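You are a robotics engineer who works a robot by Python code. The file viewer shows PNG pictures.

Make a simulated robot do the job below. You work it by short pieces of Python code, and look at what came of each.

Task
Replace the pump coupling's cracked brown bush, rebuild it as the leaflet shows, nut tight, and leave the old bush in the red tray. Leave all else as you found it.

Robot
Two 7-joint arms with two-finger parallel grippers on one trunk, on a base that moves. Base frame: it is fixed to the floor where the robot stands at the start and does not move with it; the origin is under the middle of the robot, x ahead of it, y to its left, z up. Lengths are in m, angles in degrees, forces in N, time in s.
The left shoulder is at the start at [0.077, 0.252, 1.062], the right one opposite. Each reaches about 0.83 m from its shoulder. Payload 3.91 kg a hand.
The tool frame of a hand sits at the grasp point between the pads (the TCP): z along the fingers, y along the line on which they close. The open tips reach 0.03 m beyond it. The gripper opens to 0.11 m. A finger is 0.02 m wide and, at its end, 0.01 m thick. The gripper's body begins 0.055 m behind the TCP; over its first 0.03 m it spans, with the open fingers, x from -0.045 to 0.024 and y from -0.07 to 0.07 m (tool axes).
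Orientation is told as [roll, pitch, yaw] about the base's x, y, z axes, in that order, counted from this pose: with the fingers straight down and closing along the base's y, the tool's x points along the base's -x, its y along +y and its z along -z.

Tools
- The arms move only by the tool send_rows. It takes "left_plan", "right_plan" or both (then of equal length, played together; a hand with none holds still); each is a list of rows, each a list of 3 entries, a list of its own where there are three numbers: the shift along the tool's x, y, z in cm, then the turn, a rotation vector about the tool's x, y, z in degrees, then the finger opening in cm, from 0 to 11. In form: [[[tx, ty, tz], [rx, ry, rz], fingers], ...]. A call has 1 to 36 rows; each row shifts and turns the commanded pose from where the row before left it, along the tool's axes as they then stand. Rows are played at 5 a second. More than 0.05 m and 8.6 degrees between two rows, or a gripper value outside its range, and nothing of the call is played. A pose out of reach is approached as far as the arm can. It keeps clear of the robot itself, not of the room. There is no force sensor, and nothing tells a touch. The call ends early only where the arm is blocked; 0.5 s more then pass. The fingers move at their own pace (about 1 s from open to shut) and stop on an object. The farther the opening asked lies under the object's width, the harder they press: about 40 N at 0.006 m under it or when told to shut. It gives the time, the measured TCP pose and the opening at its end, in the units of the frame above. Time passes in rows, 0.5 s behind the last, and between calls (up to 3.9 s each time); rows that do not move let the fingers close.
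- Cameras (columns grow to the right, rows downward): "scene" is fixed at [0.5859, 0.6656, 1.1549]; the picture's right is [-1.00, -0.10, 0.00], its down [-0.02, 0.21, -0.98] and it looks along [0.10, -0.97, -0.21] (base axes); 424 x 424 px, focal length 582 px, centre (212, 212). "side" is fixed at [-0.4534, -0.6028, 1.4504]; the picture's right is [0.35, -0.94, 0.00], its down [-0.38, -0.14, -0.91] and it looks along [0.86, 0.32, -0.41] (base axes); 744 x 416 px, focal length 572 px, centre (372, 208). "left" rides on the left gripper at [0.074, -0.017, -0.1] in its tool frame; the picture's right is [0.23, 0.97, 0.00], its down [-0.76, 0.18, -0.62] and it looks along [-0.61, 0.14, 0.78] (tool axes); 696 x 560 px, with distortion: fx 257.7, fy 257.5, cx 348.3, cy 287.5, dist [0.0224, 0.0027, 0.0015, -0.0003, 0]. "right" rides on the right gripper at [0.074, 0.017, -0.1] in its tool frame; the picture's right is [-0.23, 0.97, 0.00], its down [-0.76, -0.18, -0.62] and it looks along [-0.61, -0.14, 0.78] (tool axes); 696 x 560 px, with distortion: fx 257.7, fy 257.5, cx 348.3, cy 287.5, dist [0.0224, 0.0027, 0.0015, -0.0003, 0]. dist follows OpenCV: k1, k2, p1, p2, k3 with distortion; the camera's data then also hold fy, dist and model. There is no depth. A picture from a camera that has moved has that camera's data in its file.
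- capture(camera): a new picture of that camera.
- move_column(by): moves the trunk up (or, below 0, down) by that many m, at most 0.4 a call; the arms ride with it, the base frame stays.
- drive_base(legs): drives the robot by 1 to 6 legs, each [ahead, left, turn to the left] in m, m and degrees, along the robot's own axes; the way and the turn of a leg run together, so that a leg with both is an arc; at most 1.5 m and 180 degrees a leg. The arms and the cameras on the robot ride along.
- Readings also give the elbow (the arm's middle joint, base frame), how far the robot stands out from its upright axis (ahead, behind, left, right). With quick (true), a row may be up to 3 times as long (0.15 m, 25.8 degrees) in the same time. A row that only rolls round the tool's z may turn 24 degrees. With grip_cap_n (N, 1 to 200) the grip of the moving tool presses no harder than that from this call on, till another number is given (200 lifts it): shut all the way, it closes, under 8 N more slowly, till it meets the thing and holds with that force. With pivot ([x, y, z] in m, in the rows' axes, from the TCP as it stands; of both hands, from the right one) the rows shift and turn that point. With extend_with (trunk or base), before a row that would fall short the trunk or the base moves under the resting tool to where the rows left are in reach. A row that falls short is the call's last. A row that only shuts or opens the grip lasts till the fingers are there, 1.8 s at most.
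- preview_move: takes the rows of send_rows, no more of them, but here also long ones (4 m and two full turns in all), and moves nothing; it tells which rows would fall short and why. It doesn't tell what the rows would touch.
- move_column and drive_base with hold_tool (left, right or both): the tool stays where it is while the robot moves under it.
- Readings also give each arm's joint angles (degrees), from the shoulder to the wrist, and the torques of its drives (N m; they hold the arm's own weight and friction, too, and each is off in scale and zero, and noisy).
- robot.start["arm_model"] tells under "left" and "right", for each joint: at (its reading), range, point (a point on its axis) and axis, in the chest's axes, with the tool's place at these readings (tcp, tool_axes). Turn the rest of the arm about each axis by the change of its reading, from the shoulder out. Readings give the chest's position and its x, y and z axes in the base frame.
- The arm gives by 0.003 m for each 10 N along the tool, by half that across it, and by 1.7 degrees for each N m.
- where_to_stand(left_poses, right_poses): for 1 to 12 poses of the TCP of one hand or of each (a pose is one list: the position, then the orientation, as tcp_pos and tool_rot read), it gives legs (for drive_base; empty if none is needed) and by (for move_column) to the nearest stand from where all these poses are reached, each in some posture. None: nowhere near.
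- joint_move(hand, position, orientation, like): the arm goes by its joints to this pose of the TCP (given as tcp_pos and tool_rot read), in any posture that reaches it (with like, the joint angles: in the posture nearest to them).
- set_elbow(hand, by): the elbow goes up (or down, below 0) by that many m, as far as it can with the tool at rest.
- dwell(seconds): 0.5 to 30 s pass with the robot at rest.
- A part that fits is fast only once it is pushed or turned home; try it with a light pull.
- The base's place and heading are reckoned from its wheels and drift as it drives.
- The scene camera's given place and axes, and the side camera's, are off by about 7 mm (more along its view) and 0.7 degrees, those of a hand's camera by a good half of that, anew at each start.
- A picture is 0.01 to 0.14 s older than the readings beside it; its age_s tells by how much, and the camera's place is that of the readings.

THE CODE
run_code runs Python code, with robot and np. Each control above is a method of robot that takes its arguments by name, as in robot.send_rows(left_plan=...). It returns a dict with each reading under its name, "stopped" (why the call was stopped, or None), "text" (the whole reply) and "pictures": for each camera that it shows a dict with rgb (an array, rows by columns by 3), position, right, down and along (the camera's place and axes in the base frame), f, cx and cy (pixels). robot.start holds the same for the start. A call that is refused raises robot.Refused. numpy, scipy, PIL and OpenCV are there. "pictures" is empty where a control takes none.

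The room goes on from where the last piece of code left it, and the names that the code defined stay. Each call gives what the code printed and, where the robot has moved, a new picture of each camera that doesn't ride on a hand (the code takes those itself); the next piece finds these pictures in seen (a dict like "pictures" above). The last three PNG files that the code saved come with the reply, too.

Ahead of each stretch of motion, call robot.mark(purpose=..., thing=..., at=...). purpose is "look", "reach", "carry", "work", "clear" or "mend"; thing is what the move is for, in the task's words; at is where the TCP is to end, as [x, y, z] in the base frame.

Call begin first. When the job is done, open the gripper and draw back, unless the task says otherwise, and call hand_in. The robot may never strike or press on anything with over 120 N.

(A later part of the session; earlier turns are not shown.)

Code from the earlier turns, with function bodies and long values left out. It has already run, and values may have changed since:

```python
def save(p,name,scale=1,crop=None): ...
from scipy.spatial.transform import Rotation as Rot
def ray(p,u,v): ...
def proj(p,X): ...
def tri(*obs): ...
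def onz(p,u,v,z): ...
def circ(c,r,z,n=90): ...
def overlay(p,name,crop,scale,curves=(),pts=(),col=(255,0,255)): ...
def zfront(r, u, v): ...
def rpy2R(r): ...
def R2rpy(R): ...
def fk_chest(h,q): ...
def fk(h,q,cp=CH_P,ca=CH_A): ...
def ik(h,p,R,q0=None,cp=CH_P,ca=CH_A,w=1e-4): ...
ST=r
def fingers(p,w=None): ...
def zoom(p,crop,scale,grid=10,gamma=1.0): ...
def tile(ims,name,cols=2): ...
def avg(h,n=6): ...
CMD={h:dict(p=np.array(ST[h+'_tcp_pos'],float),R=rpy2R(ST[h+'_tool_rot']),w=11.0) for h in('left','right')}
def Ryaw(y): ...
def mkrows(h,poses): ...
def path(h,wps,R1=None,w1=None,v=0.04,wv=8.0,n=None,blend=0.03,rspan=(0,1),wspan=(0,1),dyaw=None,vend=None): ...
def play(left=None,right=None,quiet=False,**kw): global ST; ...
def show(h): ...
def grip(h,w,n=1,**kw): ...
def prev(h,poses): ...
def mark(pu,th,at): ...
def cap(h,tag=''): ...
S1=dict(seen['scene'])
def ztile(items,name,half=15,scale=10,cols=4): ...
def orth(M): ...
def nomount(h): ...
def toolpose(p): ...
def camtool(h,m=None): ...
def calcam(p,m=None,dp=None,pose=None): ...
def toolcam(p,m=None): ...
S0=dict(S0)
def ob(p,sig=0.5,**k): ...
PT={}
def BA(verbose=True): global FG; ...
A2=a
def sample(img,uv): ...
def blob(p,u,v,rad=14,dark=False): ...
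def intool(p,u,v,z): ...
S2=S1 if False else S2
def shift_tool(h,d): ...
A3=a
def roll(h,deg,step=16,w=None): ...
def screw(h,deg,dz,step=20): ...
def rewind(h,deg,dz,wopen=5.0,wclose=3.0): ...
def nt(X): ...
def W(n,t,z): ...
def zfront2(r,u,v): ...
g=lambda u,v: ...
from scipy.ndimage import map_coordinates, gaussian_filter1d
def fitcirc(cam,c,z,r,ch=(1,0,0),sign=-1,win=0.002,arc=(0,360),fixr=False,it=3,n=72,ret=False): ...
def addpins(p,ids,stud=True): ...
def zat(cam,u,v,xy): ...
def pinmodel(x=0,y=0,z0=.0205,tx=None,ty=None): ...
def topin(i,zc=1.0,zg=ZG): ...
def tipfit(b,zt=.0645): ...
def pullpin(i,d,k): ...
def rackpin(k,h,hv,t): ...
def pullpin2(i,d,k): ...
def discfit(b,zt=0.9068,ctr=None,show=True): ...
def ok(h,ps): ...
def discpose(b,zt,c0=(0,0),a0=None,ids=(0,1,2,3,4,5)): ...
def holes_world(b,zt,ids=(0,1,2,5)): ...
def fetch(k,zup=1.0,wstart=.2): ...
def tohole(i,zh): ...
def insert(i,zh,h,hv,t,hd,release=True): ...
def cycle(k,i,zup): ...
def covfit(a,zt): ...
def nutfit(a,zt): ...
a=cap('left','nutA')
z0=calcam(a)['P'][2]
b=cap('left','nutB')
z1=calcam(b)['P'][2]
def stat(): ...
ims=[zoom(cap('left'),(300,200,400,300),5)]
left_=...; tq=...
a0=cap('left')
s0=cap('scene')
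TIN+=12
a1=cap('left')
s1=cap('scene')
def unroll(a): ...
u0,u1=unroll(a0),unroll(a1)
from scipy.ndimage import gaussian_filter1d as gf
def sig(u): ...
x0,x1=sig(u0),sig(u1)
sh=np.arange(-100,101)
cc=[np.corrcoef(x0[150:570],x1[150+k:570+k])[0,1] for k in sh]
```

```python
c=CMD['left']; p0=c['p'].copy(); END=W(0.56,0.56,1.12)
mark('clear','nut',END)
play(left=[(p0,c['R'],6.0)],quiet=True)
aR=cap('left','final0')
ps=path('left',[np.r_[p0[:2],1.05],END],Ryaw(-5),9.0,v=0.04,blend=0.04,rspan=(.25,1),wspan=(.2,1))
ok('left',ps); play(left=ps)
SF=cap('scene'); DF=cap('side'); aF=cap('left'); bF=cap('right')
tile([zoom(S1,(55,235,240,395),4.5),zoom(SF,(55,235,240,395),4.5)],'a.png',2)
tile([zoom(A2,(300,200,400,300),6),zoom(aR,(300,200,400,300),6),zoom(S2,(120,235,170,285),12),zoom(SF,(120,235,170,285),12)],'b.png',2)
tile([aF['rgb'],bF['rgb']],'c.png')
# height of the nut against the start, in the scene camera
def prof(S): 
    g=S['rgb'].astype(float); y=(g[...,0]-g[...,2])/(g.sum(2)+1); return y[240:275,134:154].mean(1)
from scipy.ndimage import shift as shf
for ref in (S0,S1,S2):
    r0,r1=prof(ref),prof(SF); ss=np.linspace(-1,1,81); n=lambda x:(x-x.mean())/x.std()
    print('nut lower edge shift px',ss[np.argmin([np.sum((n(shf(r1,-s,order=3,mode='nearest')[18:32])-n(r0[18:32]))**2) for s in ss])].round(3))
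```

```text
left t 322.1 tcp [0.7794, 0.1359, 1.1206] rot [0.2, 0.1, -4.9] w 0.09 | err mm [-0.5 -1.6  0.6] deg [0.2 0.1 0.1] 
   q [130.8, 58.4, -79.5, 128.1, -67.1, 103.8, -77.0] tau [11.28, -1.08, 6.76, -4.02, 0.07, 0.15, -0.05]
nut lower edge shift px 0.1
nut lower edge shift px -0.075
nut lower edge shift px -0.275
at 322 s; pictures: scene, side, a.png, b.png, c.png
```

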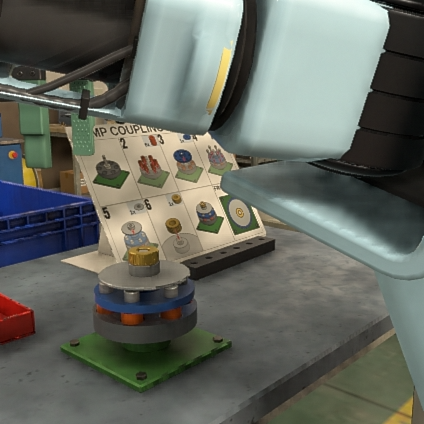

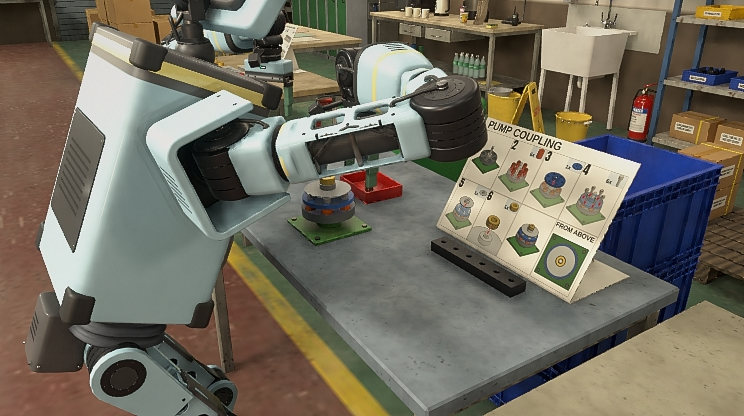

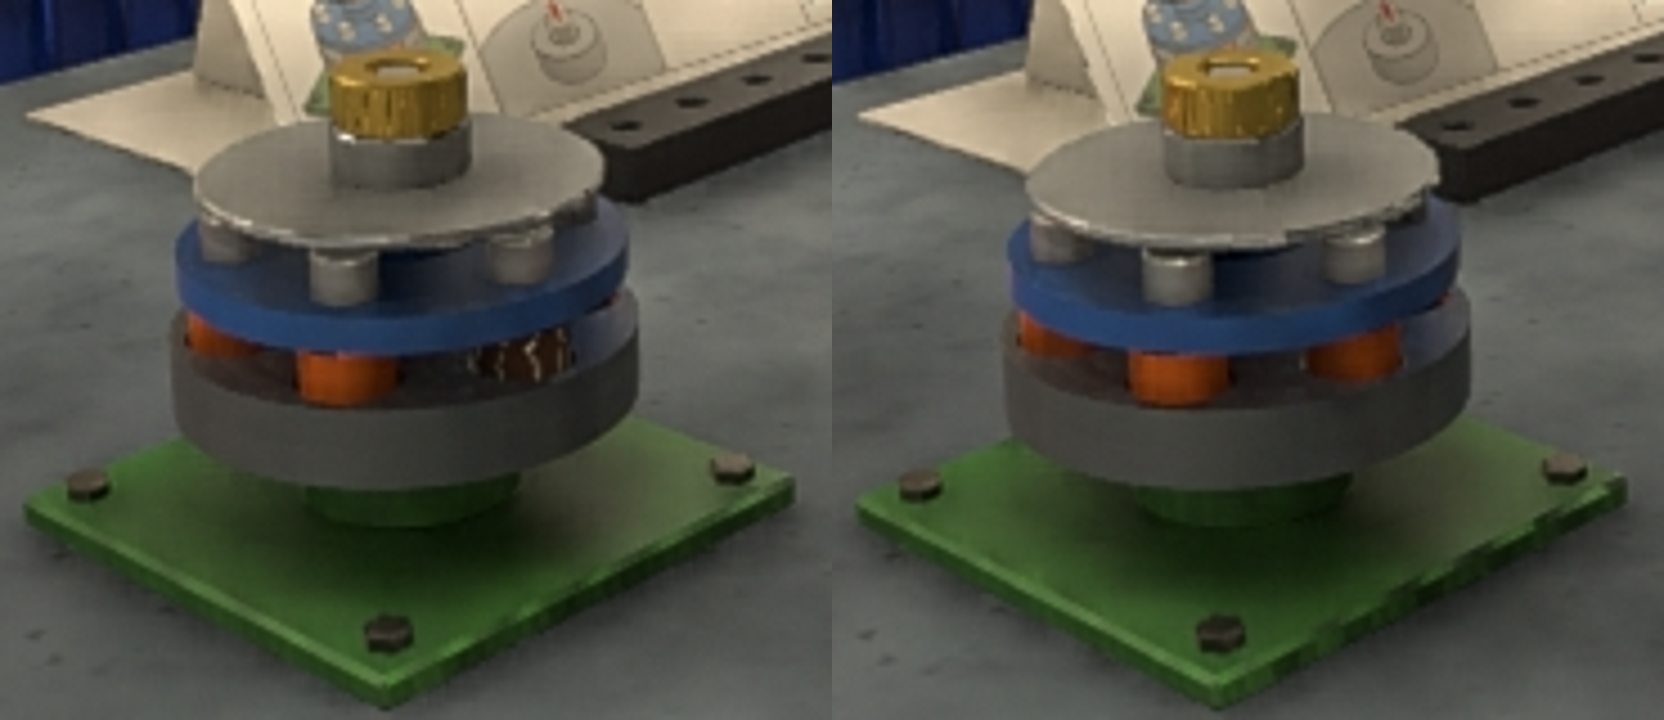

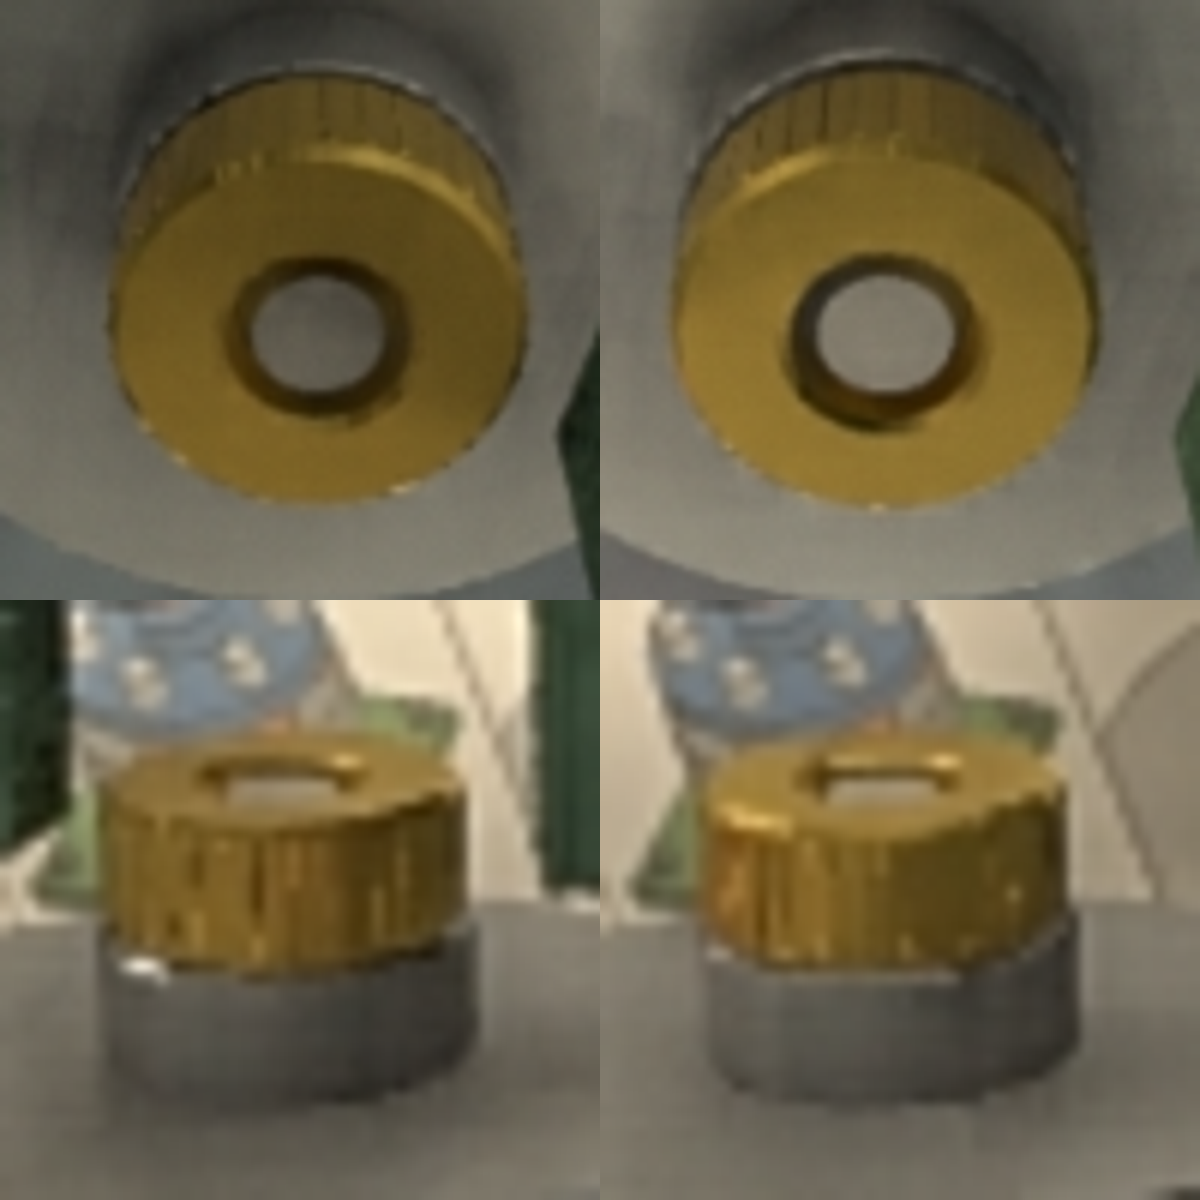

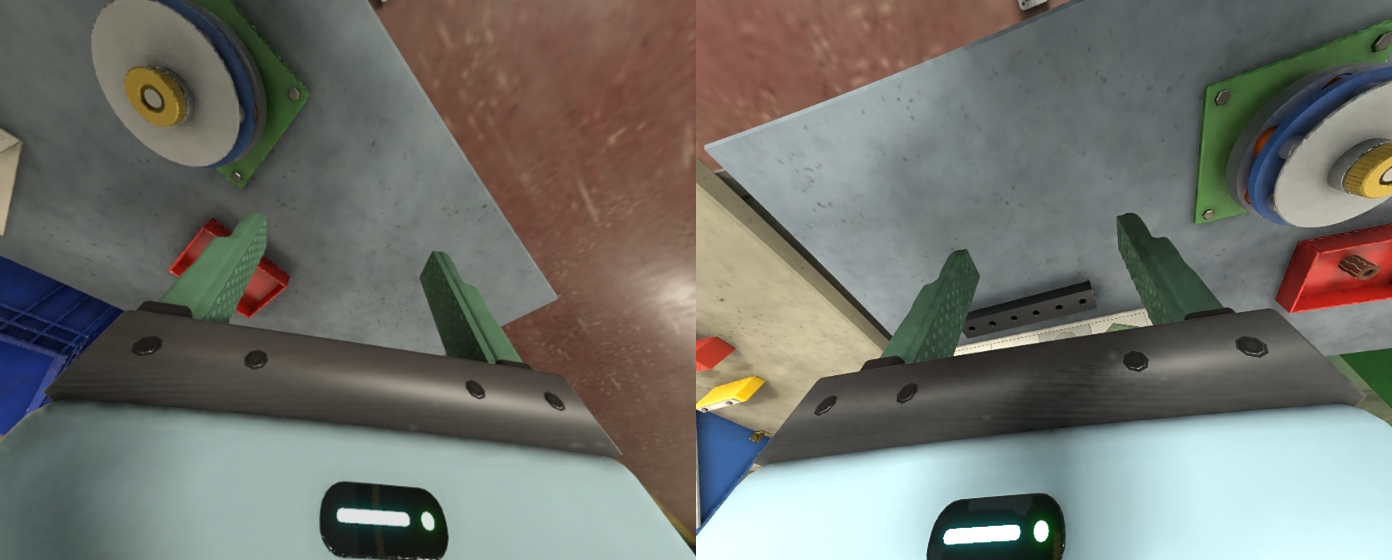

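Request:
hand_in()

```text
Handed in.
```

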